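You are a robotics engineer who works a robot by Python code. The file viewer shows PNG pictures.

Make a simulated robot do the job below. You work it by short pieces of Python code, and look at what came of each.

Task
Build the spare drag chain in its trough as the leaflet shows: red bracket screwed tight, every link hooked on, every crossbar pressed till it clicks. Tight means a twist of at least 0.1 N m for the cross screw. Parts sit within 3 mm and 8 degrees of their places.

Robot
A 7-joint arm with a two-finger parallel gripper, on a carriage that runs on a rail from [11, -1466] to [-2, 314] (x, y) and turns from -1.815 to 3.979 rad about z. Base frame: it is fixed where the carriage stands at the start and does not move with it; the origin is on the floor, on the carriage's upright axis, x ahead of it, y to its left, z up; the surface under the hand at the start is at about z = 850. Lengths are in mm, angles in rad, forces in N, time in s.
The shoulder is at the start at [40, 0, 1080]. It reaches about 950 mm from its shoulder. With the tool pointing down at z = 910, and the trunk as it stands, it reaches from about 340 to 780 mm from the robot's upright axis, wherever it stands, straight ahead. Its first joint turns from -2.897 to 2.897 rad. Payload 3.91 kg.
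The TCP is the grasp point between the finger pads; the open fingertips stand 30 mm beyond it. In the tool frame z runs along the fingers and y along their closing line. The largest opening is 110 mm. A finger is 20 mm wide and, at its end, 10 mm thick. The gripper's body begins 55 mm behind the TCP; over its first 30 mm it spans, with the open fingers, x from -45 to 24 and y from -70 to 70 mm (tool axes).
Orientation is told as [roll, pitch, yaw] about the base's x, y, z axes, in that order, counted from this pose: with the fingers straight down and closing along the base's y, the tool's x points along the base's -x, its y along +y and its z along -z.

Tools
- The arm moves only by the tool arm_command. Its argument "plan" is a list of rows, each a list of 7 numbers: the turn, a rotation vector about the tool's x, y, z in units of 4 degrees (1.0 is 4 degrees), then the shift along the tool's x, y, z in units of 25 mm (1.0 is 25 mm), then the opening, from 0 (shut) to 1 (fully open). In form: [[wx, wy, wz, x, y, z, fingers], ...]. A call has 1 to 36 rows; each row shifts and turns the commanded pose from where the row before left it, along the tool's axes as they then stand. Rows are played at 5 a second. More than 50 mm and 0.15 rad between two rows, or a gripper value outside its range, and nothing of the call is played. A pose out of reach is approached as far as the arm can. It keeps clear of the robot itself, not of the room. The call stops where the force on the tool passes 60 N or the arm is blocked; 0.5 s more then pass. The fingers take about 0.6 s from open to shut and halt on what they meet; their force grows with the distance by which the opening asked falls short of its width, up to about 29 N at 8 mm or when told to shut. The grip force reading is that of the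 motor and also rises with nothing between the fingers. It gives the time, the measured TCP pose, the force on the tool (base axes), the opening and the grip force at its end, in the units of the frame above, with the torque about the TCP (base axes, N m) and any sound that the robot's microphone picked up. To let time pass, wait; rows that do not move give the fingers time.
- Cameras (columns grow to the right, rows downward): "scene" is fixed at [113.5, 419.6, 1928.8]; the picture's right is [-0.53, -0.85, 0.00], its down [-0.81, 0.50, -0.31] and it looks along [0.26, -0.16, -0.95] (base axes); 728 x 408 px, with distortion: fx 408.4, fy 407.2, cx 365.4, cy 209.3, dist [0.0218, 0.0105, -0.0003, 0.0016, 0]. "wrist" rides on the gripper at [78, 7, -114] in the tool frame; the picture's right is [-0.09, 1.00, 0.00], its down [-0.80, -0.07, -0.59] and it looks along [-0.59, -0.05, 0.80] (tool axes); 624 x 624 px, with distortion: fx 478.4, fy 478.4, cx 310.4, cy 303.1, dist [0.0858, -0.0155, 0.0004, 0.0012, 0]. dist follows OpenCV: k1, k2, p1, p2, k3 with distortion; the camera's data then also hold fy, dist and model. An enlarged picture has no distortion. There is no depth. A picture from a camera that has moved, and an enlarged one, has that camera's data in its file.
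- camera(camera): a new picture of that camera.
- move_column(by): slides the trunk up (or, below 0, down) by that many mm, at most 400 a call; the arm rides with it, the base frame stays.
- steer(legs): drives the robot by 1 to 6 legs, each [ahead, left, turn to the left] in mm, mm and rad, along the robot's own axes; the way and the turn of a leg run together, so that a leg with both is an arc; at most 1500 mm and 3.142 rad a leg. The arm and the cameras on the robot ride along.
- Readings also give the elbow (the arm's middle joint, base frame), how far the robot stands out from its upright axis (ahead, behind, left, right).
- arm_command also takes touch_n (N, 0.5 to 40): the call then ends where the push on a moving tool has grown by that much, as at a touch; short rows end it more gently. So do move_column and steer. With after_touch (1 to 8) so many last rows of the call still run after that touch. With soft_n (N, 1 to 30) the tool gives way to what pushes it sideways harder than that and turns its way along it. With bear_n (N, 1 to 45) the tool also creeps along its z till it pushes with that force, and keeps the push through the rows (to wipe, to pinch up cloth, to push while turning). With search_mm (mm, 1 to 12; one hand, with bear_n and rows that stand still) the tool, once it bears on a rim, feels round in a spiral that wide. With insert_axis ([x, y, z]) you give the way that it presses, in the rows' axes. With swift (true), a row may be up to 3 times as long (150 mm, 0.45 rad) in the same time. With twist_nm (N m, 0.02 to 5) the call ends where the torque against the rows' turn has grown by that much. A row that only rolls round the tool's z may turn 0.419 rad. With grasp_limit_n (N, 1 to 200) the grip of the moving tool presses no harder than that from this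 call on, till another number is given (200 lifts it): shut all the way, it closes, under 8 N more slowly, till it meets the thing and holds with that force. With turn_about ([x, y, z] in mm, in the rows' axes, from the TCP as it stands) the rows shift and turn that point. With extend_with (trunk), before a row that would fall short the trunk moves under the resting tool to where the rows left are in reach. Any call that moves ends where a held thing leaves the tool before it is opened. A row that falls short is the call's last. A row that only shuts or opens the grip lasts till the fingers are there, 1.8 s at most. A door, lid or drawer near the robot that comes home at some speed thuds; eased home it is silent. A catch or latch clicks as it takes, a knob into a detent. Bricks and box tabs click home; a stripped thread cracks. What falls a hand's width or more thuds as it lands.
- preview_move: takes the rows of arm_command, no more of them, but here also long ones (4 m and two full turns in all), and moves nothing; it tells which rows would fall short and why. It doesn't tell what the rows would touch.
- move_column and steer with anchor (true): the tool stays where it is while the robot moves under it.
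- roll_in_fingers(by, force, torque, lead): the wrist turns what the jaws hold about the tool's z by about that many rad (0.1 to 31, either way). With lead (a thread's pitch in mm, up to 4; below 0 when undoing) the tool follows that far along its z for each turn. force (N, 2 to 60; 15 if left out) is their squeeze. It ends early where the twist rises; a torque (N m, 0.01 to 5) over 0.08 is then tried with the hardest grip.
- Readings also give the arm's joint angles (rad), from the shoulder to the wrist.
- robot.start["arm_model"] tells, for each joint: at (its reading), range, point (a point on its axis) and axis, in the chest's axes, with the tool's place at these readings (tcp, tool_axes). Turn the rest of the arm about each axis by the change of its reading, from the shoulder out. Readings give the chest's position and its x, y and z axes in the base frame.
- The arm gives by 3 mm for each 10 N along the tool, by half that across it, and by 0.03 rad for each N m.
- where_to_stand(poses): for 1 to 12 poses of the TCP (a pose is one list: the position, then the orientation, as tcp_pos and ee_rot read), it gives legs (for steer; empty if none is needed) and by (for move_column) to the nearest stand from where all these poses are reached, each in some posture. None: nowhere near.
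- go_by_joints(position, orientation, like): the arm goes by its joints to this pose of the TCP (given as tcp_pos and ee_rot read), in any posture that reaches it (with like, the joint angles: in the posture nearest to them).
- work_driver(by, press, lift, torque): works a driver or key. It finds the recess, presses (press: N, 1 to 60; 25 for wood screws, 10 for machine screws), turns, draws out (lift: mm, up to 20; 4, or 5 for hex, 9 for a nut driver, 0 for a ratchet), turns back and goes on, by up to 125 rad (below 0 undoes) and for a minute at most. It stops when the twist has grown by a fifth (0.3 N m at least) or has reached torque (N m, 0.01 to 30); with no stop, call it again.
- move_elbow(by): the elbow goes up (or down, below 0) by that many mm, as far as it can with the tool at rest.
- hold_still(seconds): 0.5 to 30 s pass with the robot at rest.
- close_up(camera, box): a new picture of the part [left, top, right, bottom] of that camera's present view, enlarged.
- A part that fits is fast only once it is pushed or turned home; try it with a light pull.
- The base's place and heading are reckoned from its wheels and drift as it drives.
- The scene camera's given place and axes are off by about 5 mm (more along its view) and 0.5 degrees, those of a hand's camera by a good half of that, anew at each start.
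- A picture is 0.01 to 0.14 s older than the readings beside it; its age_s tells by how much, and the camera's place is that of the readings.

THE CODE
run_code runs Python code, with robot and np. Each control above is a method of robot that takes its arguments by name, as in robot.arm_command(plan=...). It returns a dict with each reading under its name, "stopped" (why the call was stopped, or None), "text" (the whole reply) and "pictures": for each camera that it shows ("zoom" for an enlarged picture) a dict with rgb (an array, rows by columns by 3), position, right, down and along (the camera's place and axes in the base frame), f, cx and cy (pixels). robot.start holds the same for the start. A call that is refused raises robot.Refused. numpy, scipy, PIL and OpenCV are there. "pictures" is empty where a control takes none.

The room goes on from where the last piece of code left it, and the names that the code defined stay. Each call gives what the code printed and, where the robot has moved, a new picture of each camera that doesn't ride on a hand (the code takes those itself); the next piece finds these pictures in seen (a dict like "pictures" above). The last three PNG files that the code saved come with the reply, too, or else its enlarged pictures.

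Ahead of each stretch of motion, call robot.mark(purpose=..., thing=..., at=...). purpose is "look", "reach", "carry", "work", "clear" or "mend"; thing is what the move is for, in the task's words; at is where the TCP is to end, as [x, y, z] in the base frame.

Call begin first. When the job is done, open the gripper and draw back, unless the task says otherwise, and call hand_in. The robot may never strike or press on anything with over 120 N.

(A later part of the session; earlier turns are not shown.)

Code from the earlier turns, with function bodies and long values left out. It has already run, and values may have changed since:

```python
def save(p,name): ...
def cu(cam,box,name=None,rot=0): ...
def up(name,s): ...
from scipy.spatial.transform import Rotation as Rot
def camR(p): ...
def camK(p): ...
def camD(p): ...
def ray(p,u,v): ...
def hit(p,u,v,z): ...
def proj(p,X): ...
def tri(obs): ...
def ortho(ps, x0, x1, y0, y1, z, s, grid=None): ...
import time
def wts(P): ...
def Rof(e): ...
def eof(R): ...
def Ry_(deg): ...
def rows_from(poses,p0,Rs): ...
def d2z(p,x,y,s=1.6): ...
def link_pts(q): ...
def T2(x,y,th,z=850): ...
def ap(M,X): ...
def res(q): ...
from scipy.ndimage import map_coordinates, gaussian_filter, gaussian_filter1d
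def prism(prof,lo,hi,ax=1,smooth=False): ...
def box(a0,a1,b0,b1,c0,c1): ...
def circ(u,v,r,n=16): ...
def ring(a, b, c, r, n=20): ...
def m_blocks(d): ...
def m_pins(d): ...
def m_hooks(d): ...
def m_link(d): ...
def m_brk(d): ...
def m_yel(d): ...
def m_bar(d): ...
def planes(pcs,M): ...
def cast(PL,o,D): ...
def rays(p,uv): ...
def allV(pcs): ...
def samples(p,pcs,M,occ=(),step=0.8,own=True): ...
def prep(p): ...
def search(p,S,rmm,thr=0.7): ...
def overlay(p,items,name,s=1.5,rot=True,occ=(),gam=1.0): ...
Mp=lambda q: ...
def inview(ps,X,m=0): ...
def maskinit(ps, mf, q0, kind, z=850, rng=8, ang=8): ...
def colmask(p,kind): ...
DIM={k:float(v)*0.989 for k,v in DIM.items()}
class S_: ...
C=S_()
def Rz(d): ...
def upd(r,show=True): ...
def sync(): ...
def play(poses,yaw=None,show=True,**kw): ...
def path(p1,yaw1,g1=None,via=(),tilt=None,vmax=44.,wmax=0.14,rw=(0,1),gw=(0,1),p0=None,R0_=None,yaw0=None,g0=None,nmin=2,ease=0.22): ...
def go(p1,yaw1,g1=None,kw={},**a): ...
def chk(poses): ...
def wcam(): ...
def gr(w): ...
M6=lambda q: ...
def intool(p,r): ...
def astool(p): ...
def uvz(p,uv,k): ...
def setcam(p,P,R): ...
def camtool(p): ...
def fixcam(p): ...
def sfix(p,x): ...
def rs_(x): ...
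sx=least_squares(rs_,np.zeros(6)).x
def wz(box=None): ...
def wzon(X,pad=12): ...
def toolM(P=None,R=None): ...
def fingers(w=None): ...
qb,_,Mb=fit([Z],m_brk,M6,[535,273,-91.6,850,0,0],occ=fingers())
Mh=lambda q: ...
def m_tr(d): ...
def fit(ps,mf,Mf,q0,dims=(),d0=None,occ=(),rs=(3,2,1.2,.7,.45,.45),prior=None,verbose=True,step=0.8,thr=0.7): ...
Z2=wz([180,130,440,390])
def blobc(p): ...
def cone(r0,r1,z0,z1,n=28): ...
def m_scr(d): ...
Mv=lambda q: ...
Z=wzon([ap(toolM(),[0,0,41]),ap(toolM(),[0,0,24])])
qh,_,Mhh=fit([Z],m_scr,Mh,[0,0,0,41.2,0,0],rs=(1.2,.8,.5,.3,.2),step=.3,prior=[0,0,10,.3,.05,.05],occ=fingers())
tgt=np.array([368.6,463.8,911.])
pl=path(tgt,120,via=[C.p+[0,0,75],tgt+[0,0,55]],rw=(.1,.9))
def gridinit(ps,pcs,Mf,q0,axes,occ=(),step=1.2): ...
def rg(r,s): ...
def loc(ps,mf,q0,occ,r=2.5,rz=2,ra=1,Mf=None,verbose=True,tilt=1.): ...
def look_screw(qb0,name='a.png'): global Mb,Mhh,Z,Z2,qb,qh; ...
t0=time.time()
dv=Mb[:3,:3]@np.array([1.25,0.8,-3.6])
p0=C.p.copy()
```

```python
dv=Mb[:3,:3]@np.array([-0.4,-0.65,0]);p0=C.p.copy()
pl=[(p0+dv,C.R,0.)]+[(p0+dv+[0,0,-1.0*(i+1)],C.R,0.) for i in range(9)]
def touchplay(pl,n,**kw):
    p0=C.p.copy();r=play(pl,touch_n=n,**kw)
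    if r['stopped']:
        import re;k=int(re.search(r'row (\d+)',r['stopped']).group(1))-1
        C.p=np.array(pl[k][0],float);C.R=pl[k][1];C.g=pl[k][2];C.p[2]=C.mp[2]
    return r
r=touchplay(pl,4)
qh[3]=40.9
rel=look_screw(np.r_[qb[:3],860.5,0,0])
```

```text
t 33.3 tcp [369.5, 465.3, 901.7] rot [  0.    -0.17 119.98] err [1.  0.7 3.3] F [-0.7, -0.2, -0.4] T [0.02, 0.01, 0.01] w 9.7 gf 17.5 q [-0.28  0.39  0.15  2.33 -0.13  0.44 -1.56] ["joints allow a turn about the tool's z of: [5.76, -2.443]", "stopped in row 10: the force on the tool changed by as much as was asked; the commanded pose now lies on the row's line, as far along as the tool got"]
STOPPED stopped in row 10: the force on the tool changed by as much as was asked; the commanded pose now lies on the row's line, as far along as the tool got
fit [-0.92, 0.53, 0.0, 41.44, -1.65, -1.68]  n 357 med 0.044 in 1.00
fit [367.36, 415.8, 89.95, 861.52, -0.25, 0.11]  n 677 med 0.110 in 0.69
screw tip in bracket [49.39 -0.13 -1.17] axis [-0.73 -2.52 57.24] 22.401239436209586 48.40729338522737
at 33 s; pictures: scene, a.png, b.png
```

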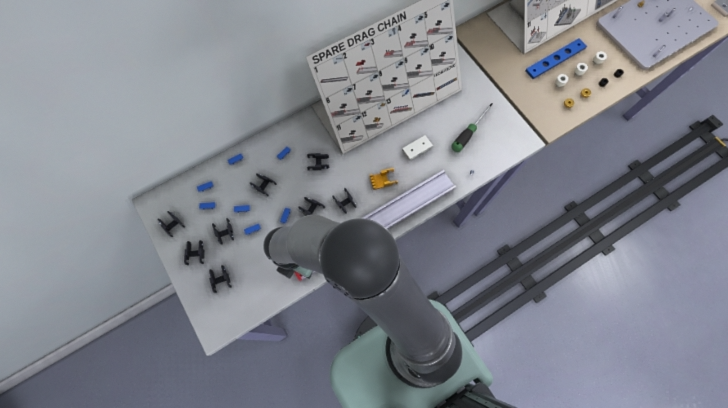

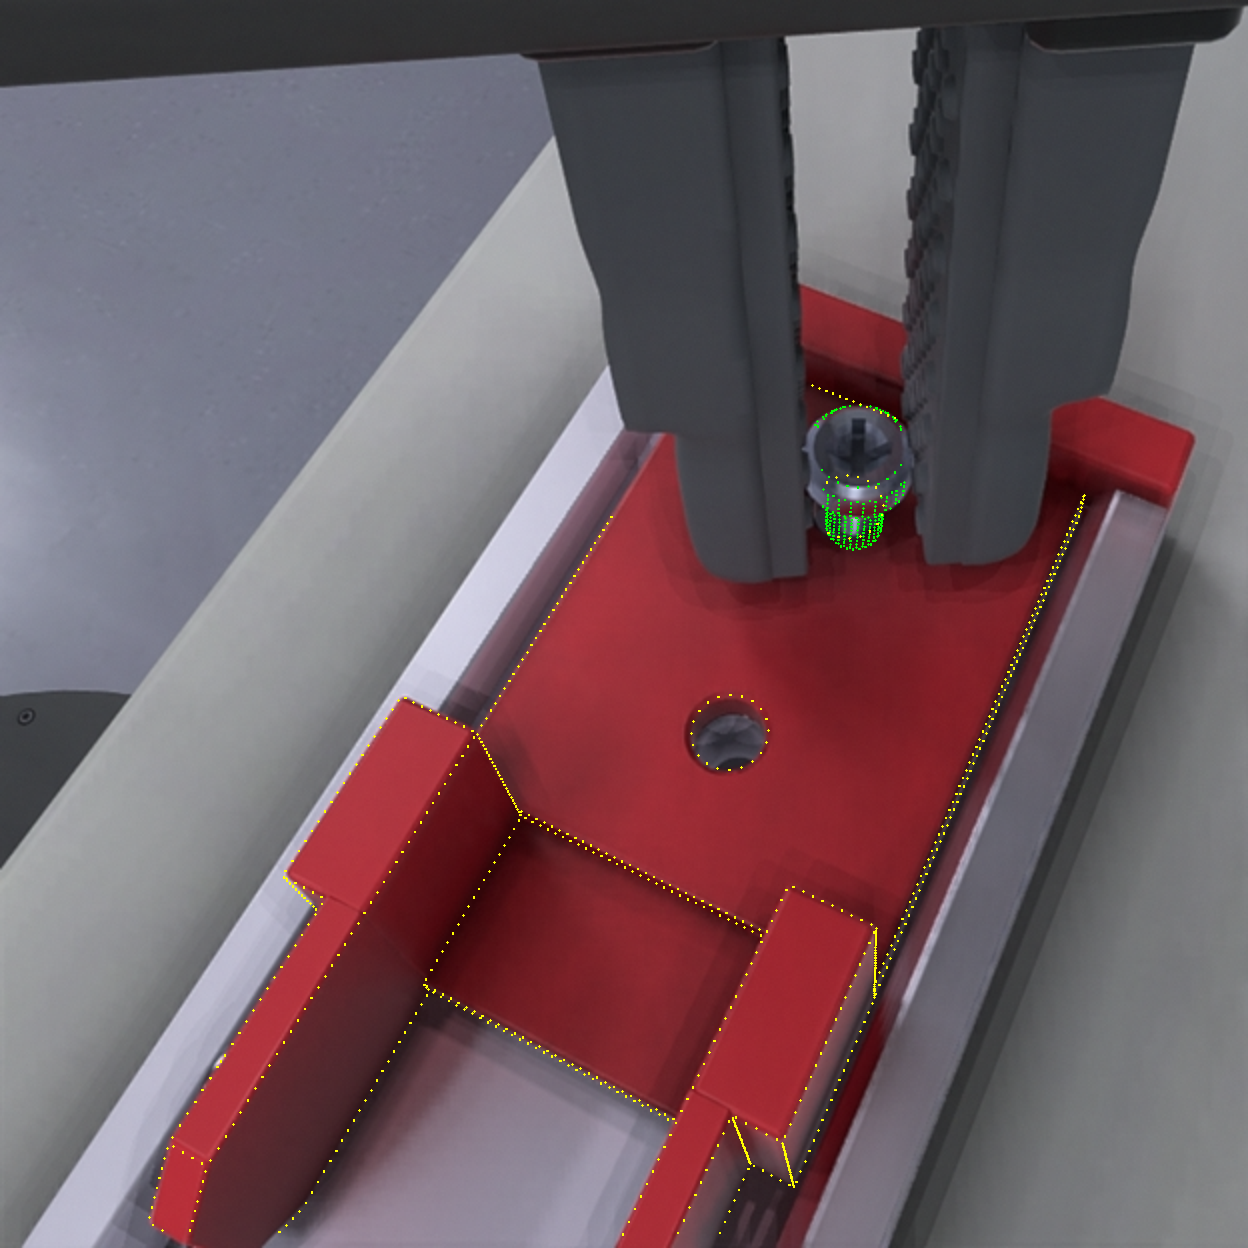

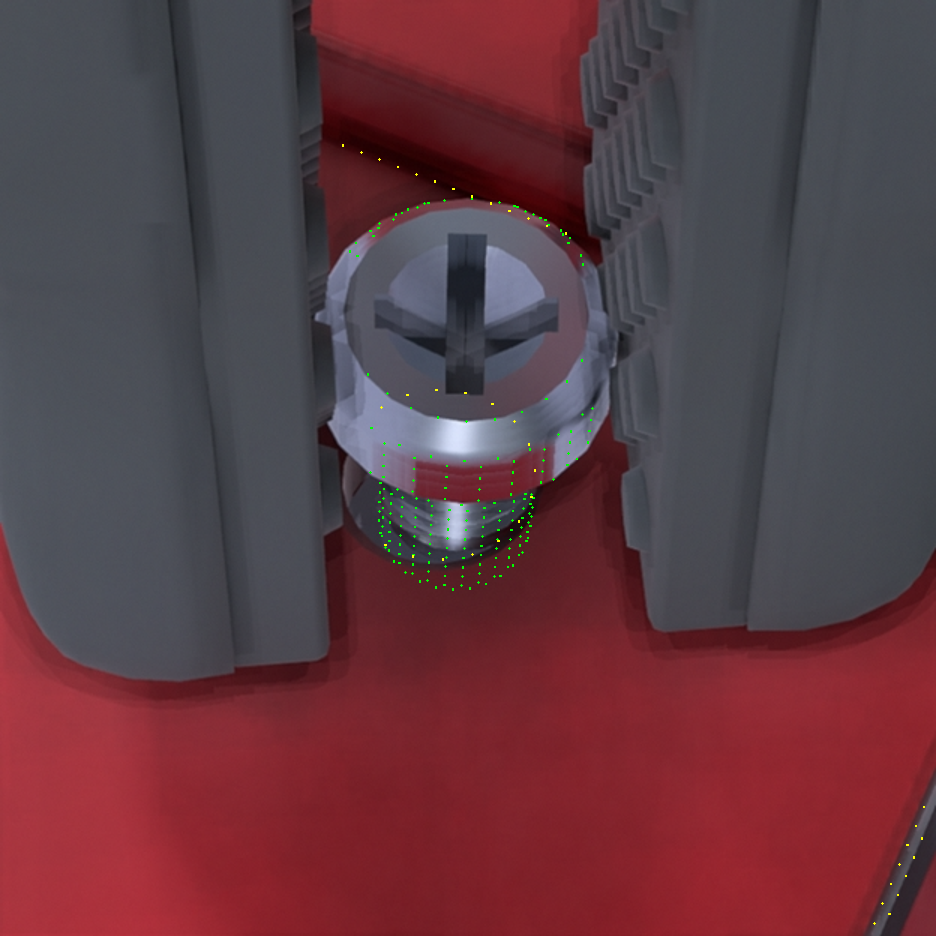

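```python
robot.mark(purpose='work',thing='first cross screw',at=C.p.tolist())
p1=C.p+C.R@np.array([0,0.4,0])
pl=[(p1,C.R,0.)]+[(p1,Ry_(120-20*(i+1)),0.) for i in range(12)]
r=play(pl,-120,bear_n=4)
C.p[2]=C.mp[2]
Z=wzon([ap(toolM(),[0,0,48]),ap(toolM(),[0,0,24])]);overlay(Z,[],'a.png')
Z2=wz([150,40,470,360]);overlay(Z2,[],'b.png')
```

```text
t 35.7 tcp [368.0, 466.4, 899.9] rot [ -0.29   0.34 -21.77] err [-0.1  2.  -1.8] F [-0.2, 0.7, -0.1] T [0.0, 0.01, 0.02] w 0.0 gf 22.7 q [-0.8   0.43 -0.44  2.33  0.4   0.47  0.43] ["joints allow a turn about the tool's z of: [3.316, -4.887]", 'stopped in row 10: the held thing left the tool; the commanded pose is now the measured one']
STOPPED stopped in row 10: the held thing left the tool; the commanded pose is now the measured one
at 36 s; pictures: scene, a.png, b.png
```

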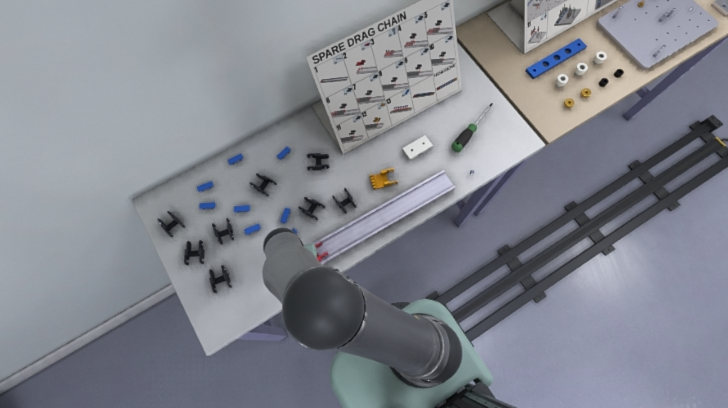

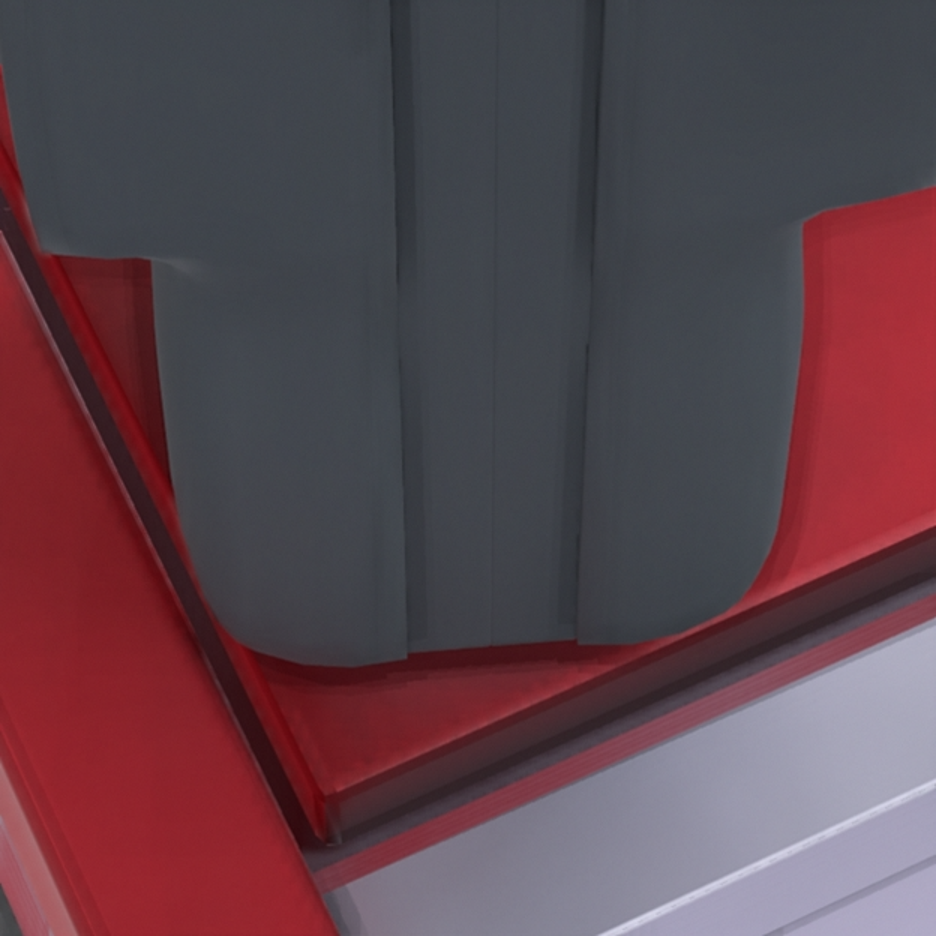

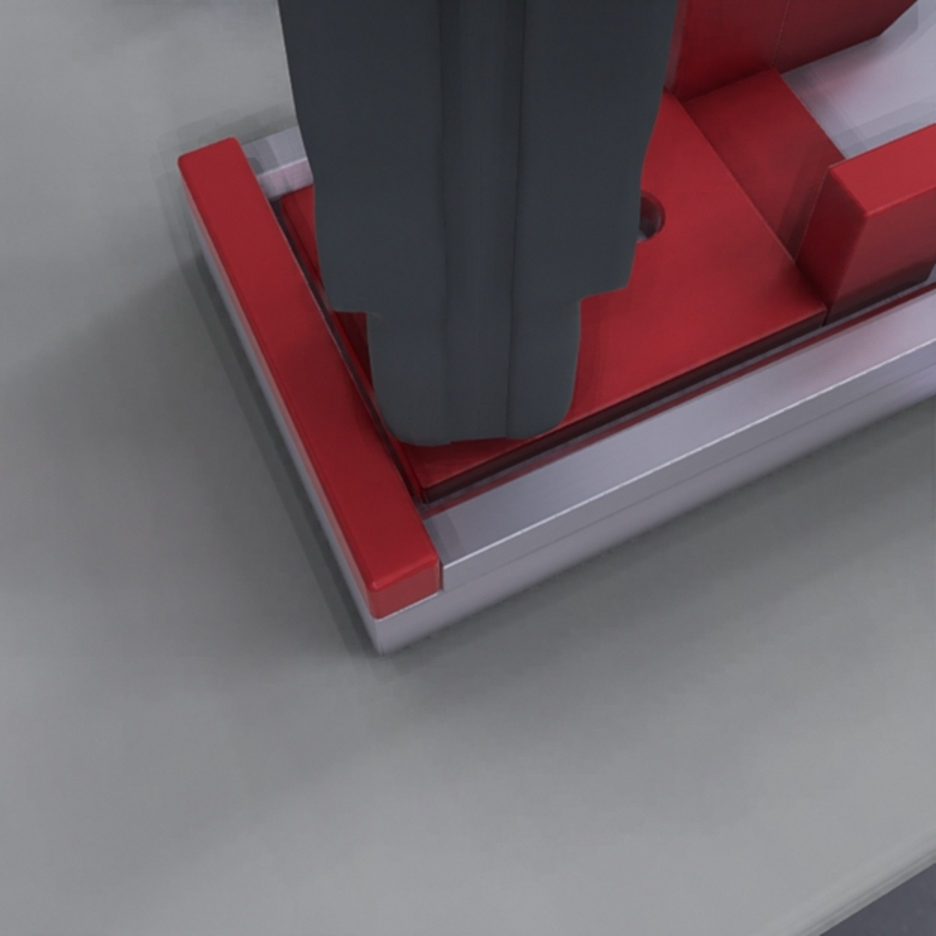

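```python
sync();C.g=0
Wf=wz();overlay(Wf,[],'a.png',s=1.8)
tl=[sfix(cu('scene',[l,t,l+121,t+68]),sx) for l in range(130,530,100) for t in range(90,350,56)]
ortho([sfix(seen['scene'],sx)]+tl,290,800,-280,800,850,1.6,50).save('b.png')
cu('scene',[150,200,520,408],'c.png');up('c.png',2)
print(C.last['text'])
```

```text
time_s: 35.7
tcp_pos: [368.0, 466.4, 899.9]
ee_rot: [-0.005, 0.006, -0.38]
ft_force: [-0.2, 0.7, -0.1]
torque: [0.0, 0.01, 0.02]
width: 0.0
gripper_force: 22.7
joint angles: [-0.803, 0.426, -0.435, 2.325, 0.4, 0.466, 0.426]
elbow: [181.0, 444.4, 1412.8]
joints allow a turn about the tool's z of: [3.316, -4.887]
trunk travel left (down, up): [-525.0, 65.0]
robot x, y, heading: [-4.4, 320.2, 0.005]
stands out: [420.0, 209.0, 274.0, 1994.0]
chest position: [-3.6, 318.1, 1079.8]
chest axes: [[1.0, 0.0049, 0.0002], [-0.0049, 1.0, -0.0003], [-0.0002, 0.0003, 1.0]]
stopped in row 10: the held thing left the tool; the commanded pose is now the measured one
at 36 s; pictures: a.png, b.png, c.png
```

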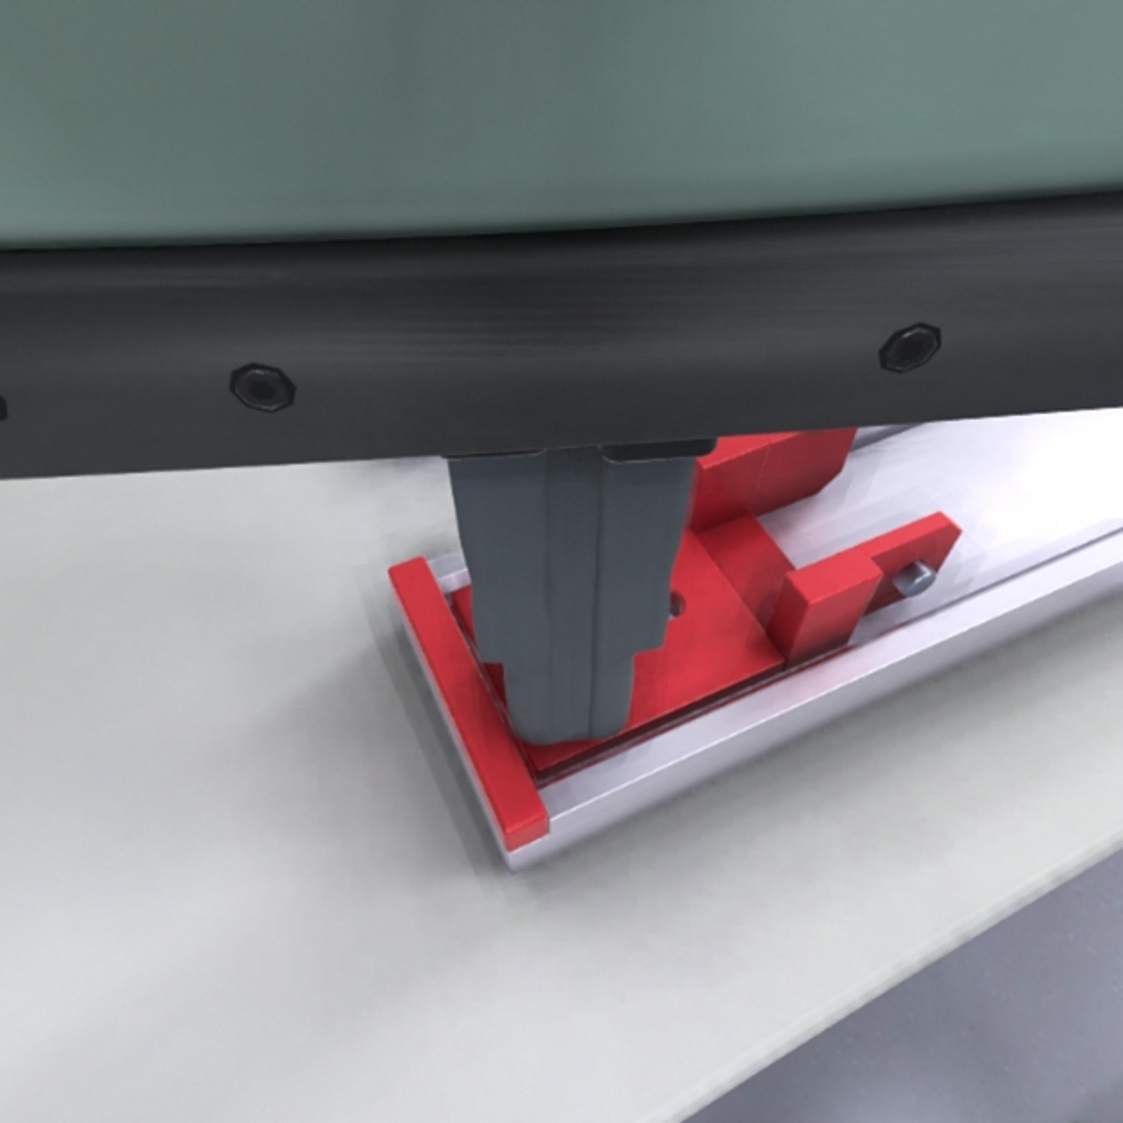

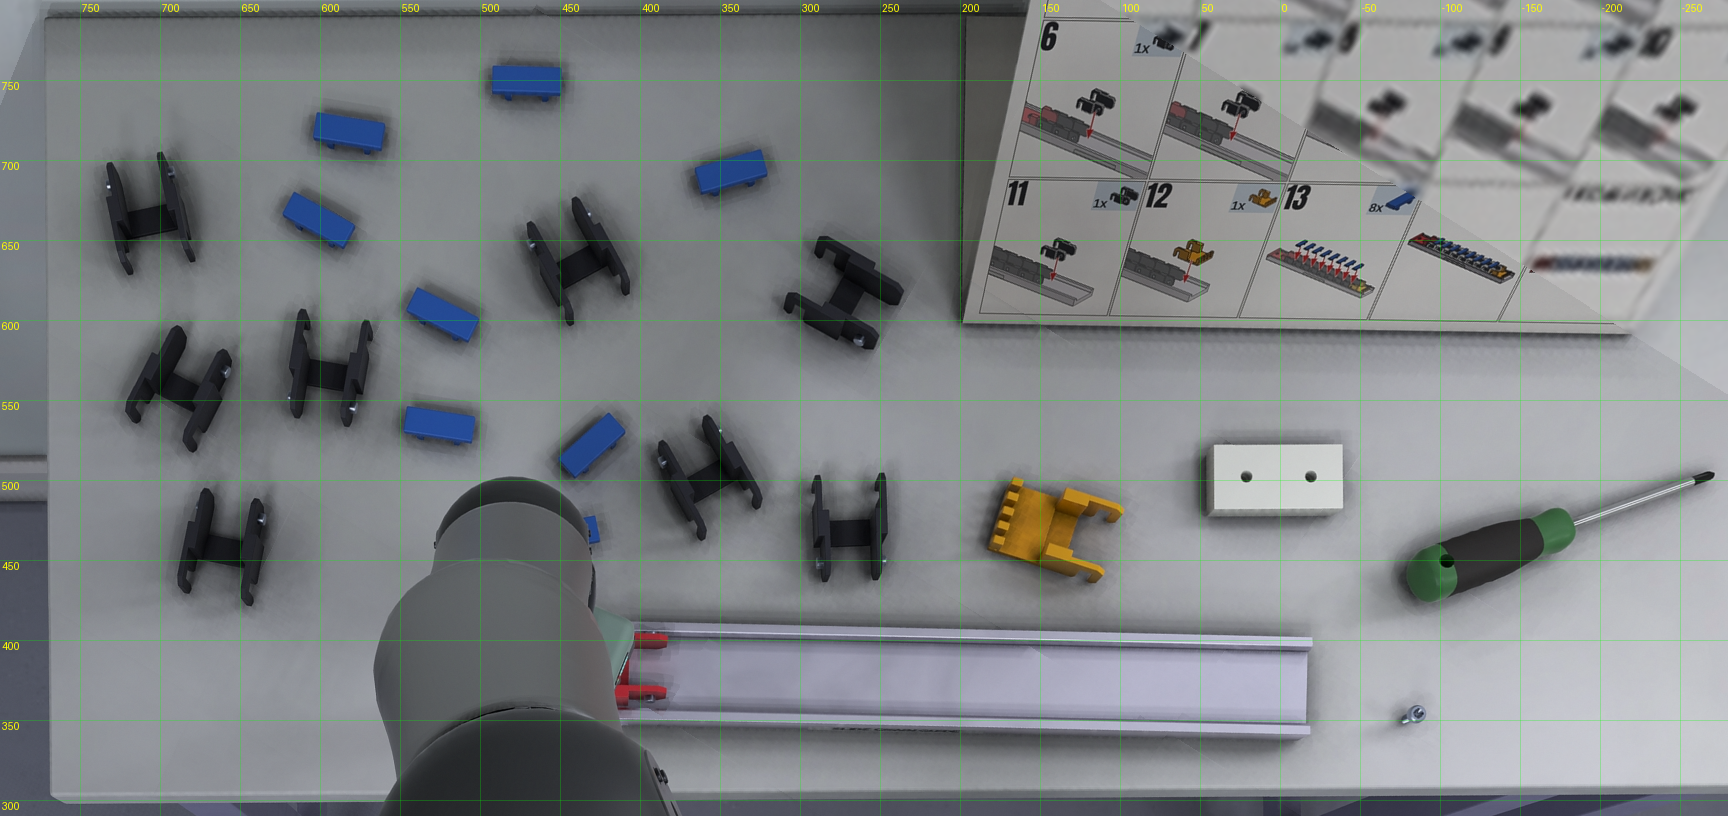

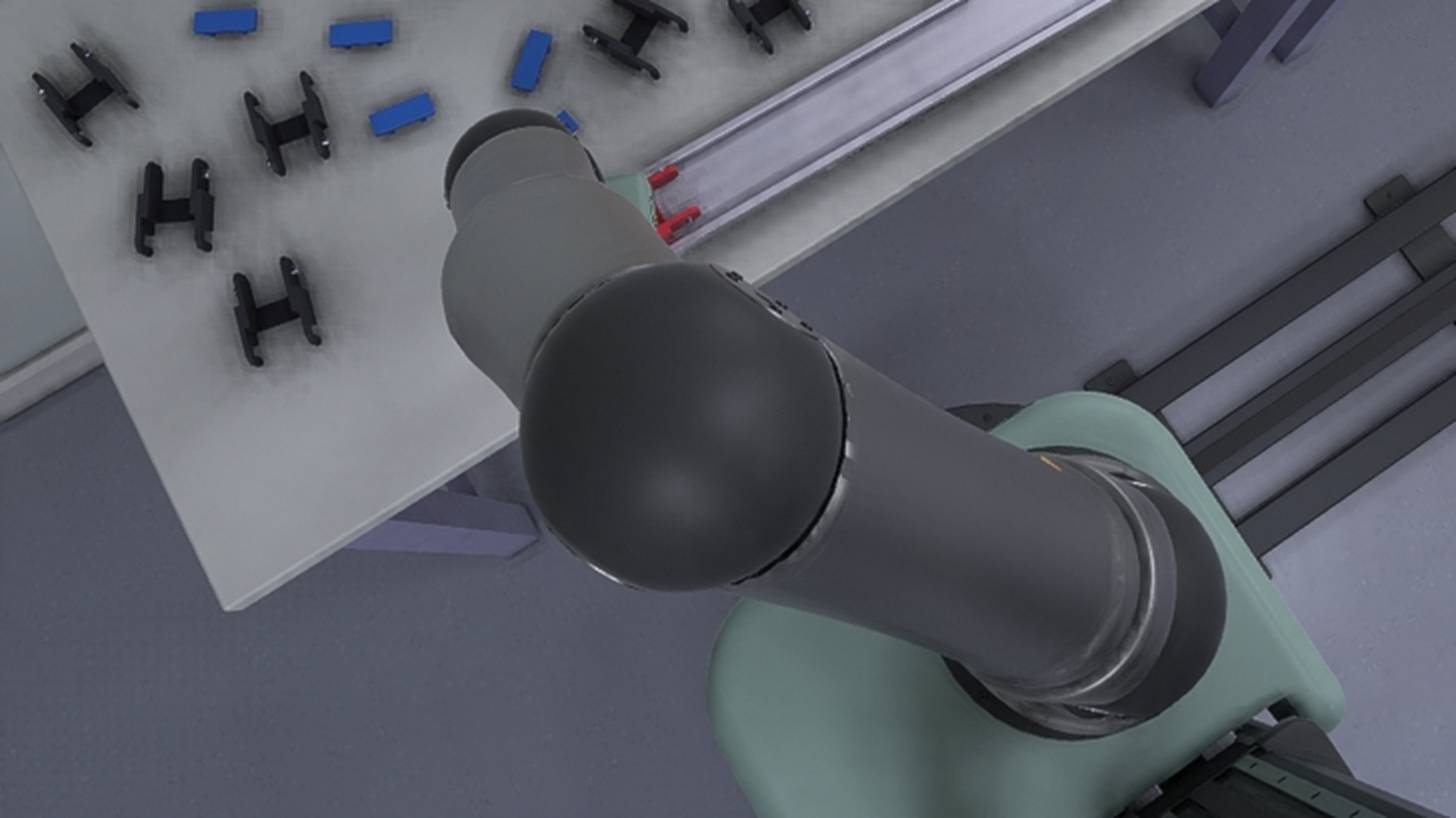

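```python
robot.mark(purpose='mend',thing='first cross screw',at=[374,465,918])
r=go([374,465,920],C.yaw,gr(26),via=[C.p+[0,0,14]],vmax=9,gw=(.3,1))
Z=wzon([[378,464,860],[378,464,880]]);overlay(Z,[],'a.png')
Z2=wz([120,60,440,380]);overlay(Z2,[],'b.png',s=2)
```

```text
t 37.0 tcp [374.3, 464.4, 919.0] rot [  0.11  -0.06 -21.83] err [ 0.3 -0.6 -1. ] F [-0.5, 0.5, 0.0] T [-0.01, 0.01, 0.0] w 25.9 gf 0.2 q [-0.83  0.38 -0.48  2.31  0.35  0.52  0.46] ["joints allow a turn about the tool's z of: [3.316, -4.887]"]
at 37 s; pictures: scene, a.png, b.png
```

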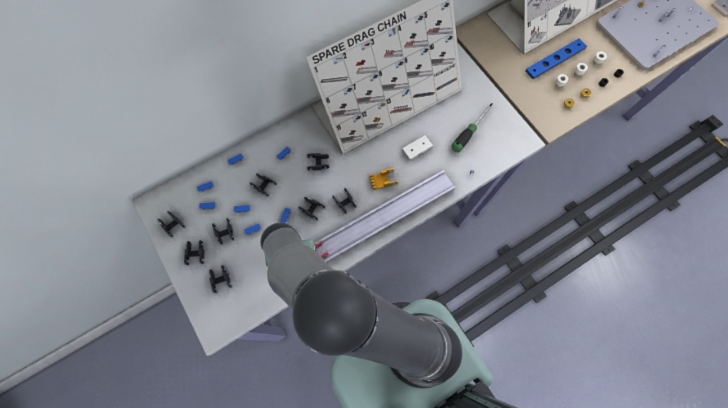

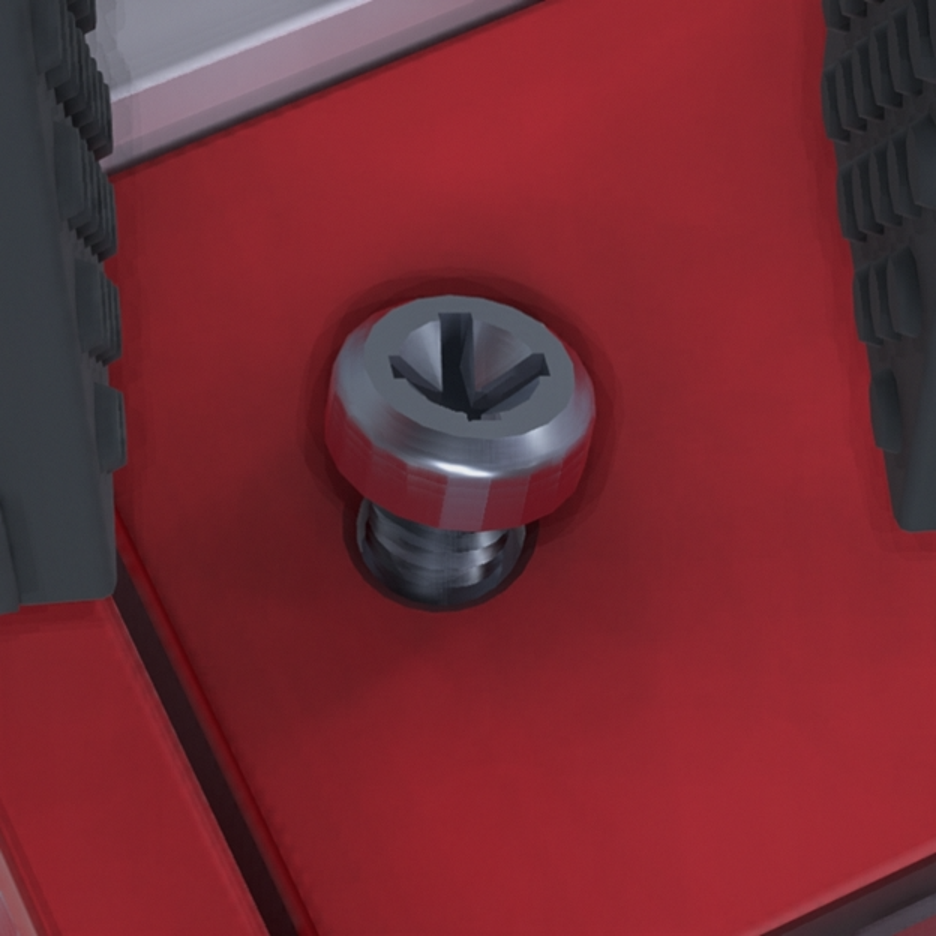

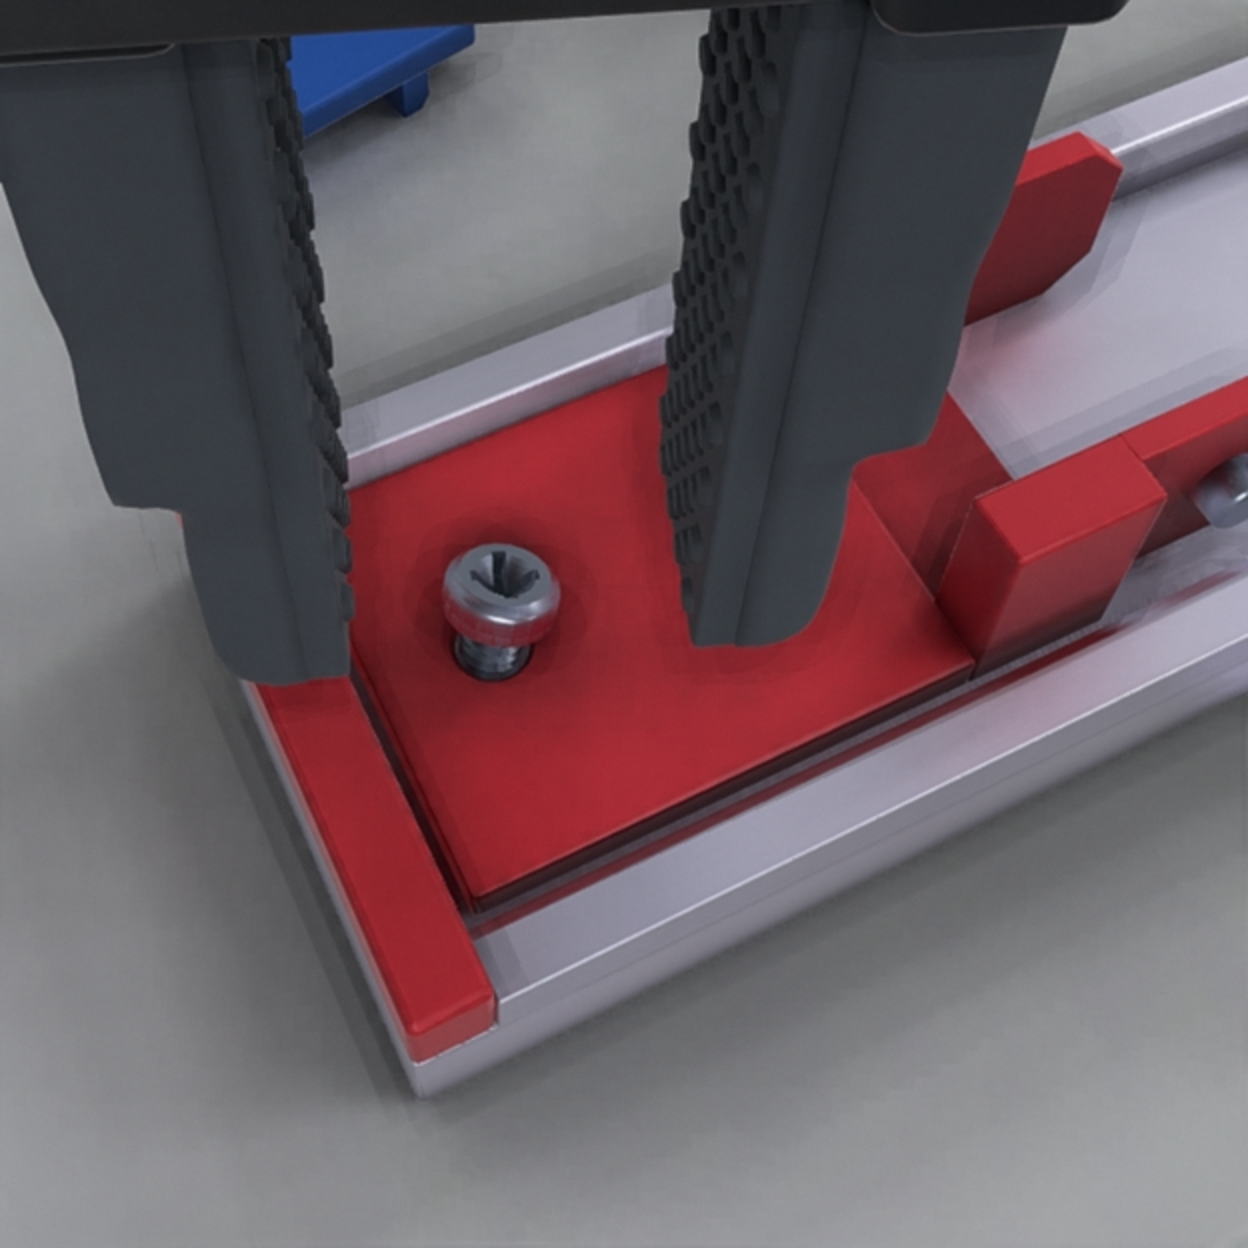

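```python
Z3=wz([20,20,400,400])
occ=fingers()
qb,_,Mb=loc([Z3,Z2],m_brk,[378.5,415.5,88.8,860.5,0,0],occ,r=3.5,ra=2)
qt,_,Mt=loc([Z3,Z2],m_tr,[*ap(Mb,[48.4,0,0])[:2],qb[2],qb[3]-10,0,0],occ+planes(m_brk(DIM),Mb),r=1.5)
Ms_=lambda q:M6([q[0],q[1],0,q[2],q[3],q[4]])
hole=ap(Mb,[48.4,0,0]);print(hole)
best=None
for tx,ty in((0,10),(0,15),(5,15),(5,20),(0,20)):
    d=M6([0,0,0,0,tx,ty])[:3,2];o=hole+[0,0,2.2]-d*2.5
    q=gridinit([Z],m_scr(DIM),Ms_,[*o,tx,ty],{0:rg(1.5,.3),1:rg(1.5,.3)},occ+planes(m_brk(DIM),Mb),step=.5)
    q,_,Ms=fit([Z],m_scr,Ms_,q,occ=occ+planes([box(8,60,-21,21,0,1.5)],Mb),rs=(.6,.4,.3,.2),step=.3,prior=[0,0,.3,0,0]);print((np.linalg.inv(Mb)@Ms)[:3,2:].T)
overlay(Z,[(m_scr(DIM),Ms),(m_brk(DIM),Mb)],'a.png');overlay(Z3,[(m_scr(DIM),Ms),(m_brk(DIM),Mb),(m_tr(DIM),Mt)],'b.png',s=2,occ=occ)
rel=np.linalg.inv(Mt)@Mb;print(rel[:3,3],Rot.from_matrix(rel[:3,:3]).as_euler('xyz',degrees=True))
```

```text
fit [376.91, 417.13, 88.85, 861.78, -0.12, -0.37]  n 1064 med 0.039 in 0.84
fit [377.32, 466.76, 88.76, 850.93, -0.11, -0.09]  n 1661 med 0.055 in 0.91
[377.88 465.52 862.09]
fit [373.89, 465.86, 861.91, 3.66, 17.54]  n 303 med 0.063 in 1.00
[[-0.05 -0.3   0.95]
 [48.65  4.   -0.17]]
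fit [375.42, 464.83, 861.7, 2.27, 15.05]  n 294 med 0.067 in 1.00
[[-0.03 -0.26  0.96]
 [47.66  2.45 -0.38]]
fit [374.82, 465.74, 861.92, 7.1, 17.16]  n 305 med 0.070 in 1.00
[[-0.11 -0.3   0.95]
 [48.56  3.07 -0.17]]
fit [373.36, 465.67, 861.9, 7.99, 28.82]  n 236 med 0.063 in 1.00
[[-0.12 -0.48  0.87]
 [48.46  4.52 -0.18]]
fit [375.13, 464.43, 861.95, 1.42, 21.31]  n 234 med 0.071 in 1.00
[[-0.01 -0.37  0.93]
 [47.26  2.73 -0.13]]
[-49.6   -0.69  10.93] [-0.02 -0.28  0.09]
at 37 s; pictures: a.png, b.png
```

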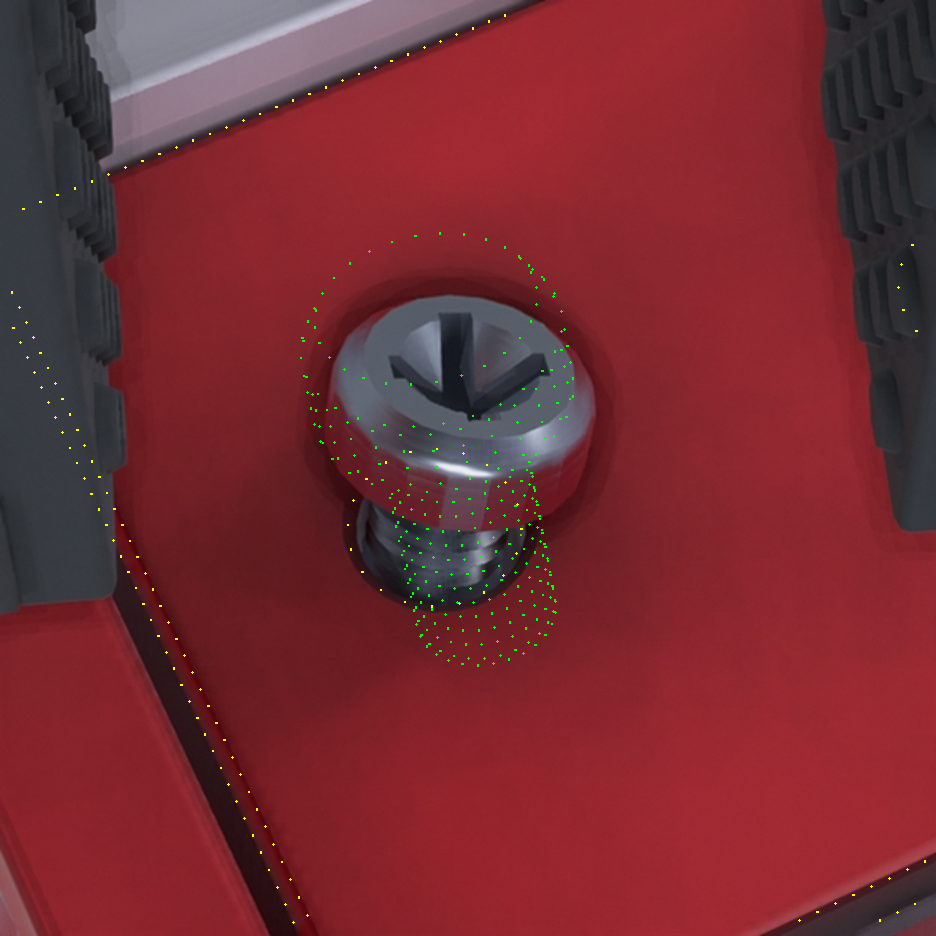

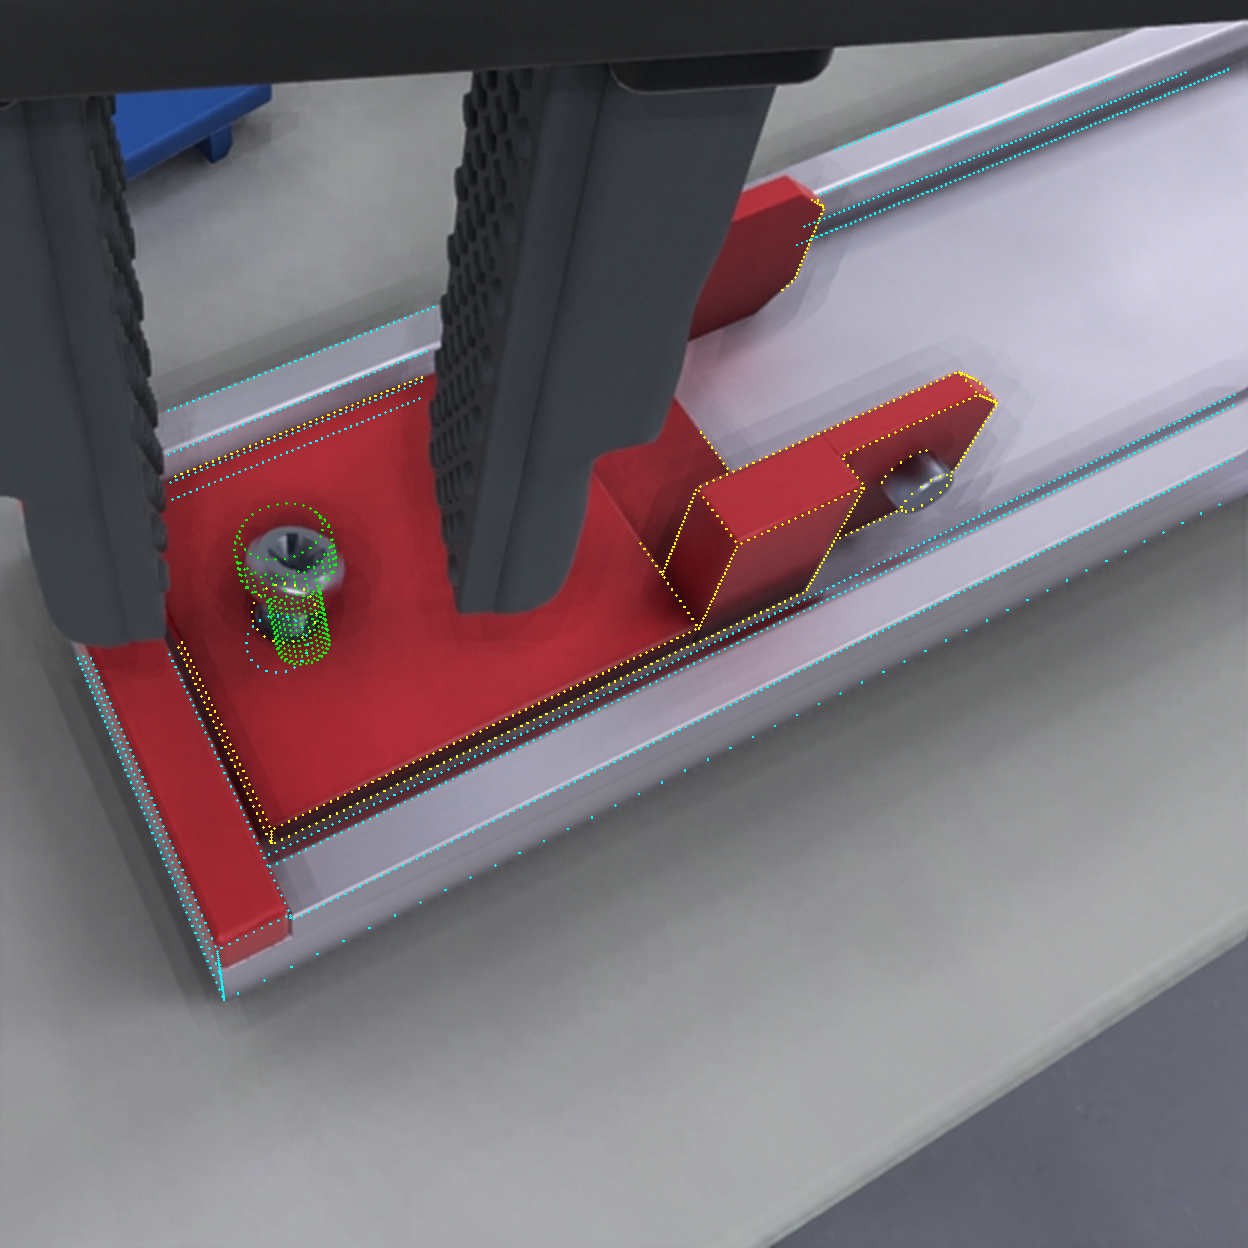

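```python
def m_scr(d): return [cone(d['rs'],d['rs'],0.3,d['Ls'],40),cone(d['rh'],d['rh'],d['Ls'],d['Ls']+d['hc'],40),cone(d['rh'],d['rt'],d['Ls']+d['hc'],d['Ls']+d['hh'],40)]
DIM['rt']=4.3
Mtop=lambda q:M6([q[0],q[1],0,q[2],q[3],q[4]])@T2(0,0,0,-DIM['Ls']-DIM['hh'])
po=occ+planes([box(8,60,-21,21,0,3.5)],Mb)
for zt in(874.5,876,877.5):
    c=hit(Z,*d2z(Z,469,366,1.5),zt)
    q=gridinit([Z],m_scr(DIM),Mtop,[*c,12,15],{3:rg(9,3),4:rg(9,3)},po,step=.5)
    q,_,Ms=fit([Z],m_scr,Mtop,q,occ=po,rs=(.6,.4,.3,.2),step=.3,prior=[0,0,1,0,0]);r_=(np.linalg.inv(Mb)@Ms);print(r_[:3,2],'tip',r_[:3,3],'at plate top',r_[:3,3]+r_[:3,2]*(4.44-r_[2,3])/r_[2,2])
overlay(Z,[(m_scr(DIM),Ms),(m_brk(DIM),Mb)],'a.png')
Cp_=C.p.copy();CR_=C.R.copy();C.p=np.array([368.0,466.4,899.9]);C.R=Rof([-0.005,0.006,-0.38])
q_,_,M_=loc([Wf],m_tr,qt,fingers(0)+planes(m_brk(DIM),Mb),r=3);overlay(Wf,[(m_tr(DIM),M_)],'b.png',s=2,occ=fingers(0))
print('fingertip above stop top',(np.linalg.inv(M_)@toolM()@[0,0,30,1])[2]-DIM['tsh'])
C.p=Cp_;C.R=CR_
```

```text
fit [380.17, 462.69, 874.47, 19.26, 14.85]  n 246 med 0.056 in 1.00
[-0.32 -0.25  0.91] tip [51.23  1.98 -3.47] at plate top [48.47 -0.19  4.44]
fit [379.43, 463.04, 876.01, 18.27, 16.98]  n 277 med 0.053 in 1.00
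[-0.3  -0.29  0.91] tip [51.29  3.33 -1.85] at plate top [49.2   1.35  4.44]
fit [378.73, 463.37, 877.46, 18.77, 17.53]  n 274 med 0.054 in 1.00
[-0.31 -0.29  0.9 ] tip [51.75  4.17 -0.31] at plate top [50.12  2.63  4.44]
fit [377.61, 466.43, 88.77, 851.87, -0.41, 0.35]  n 876 med 0.154 in 0.54
fingertip above stop top -0.7985390777942136
at 37 s; pictures: a.png, b.png
```

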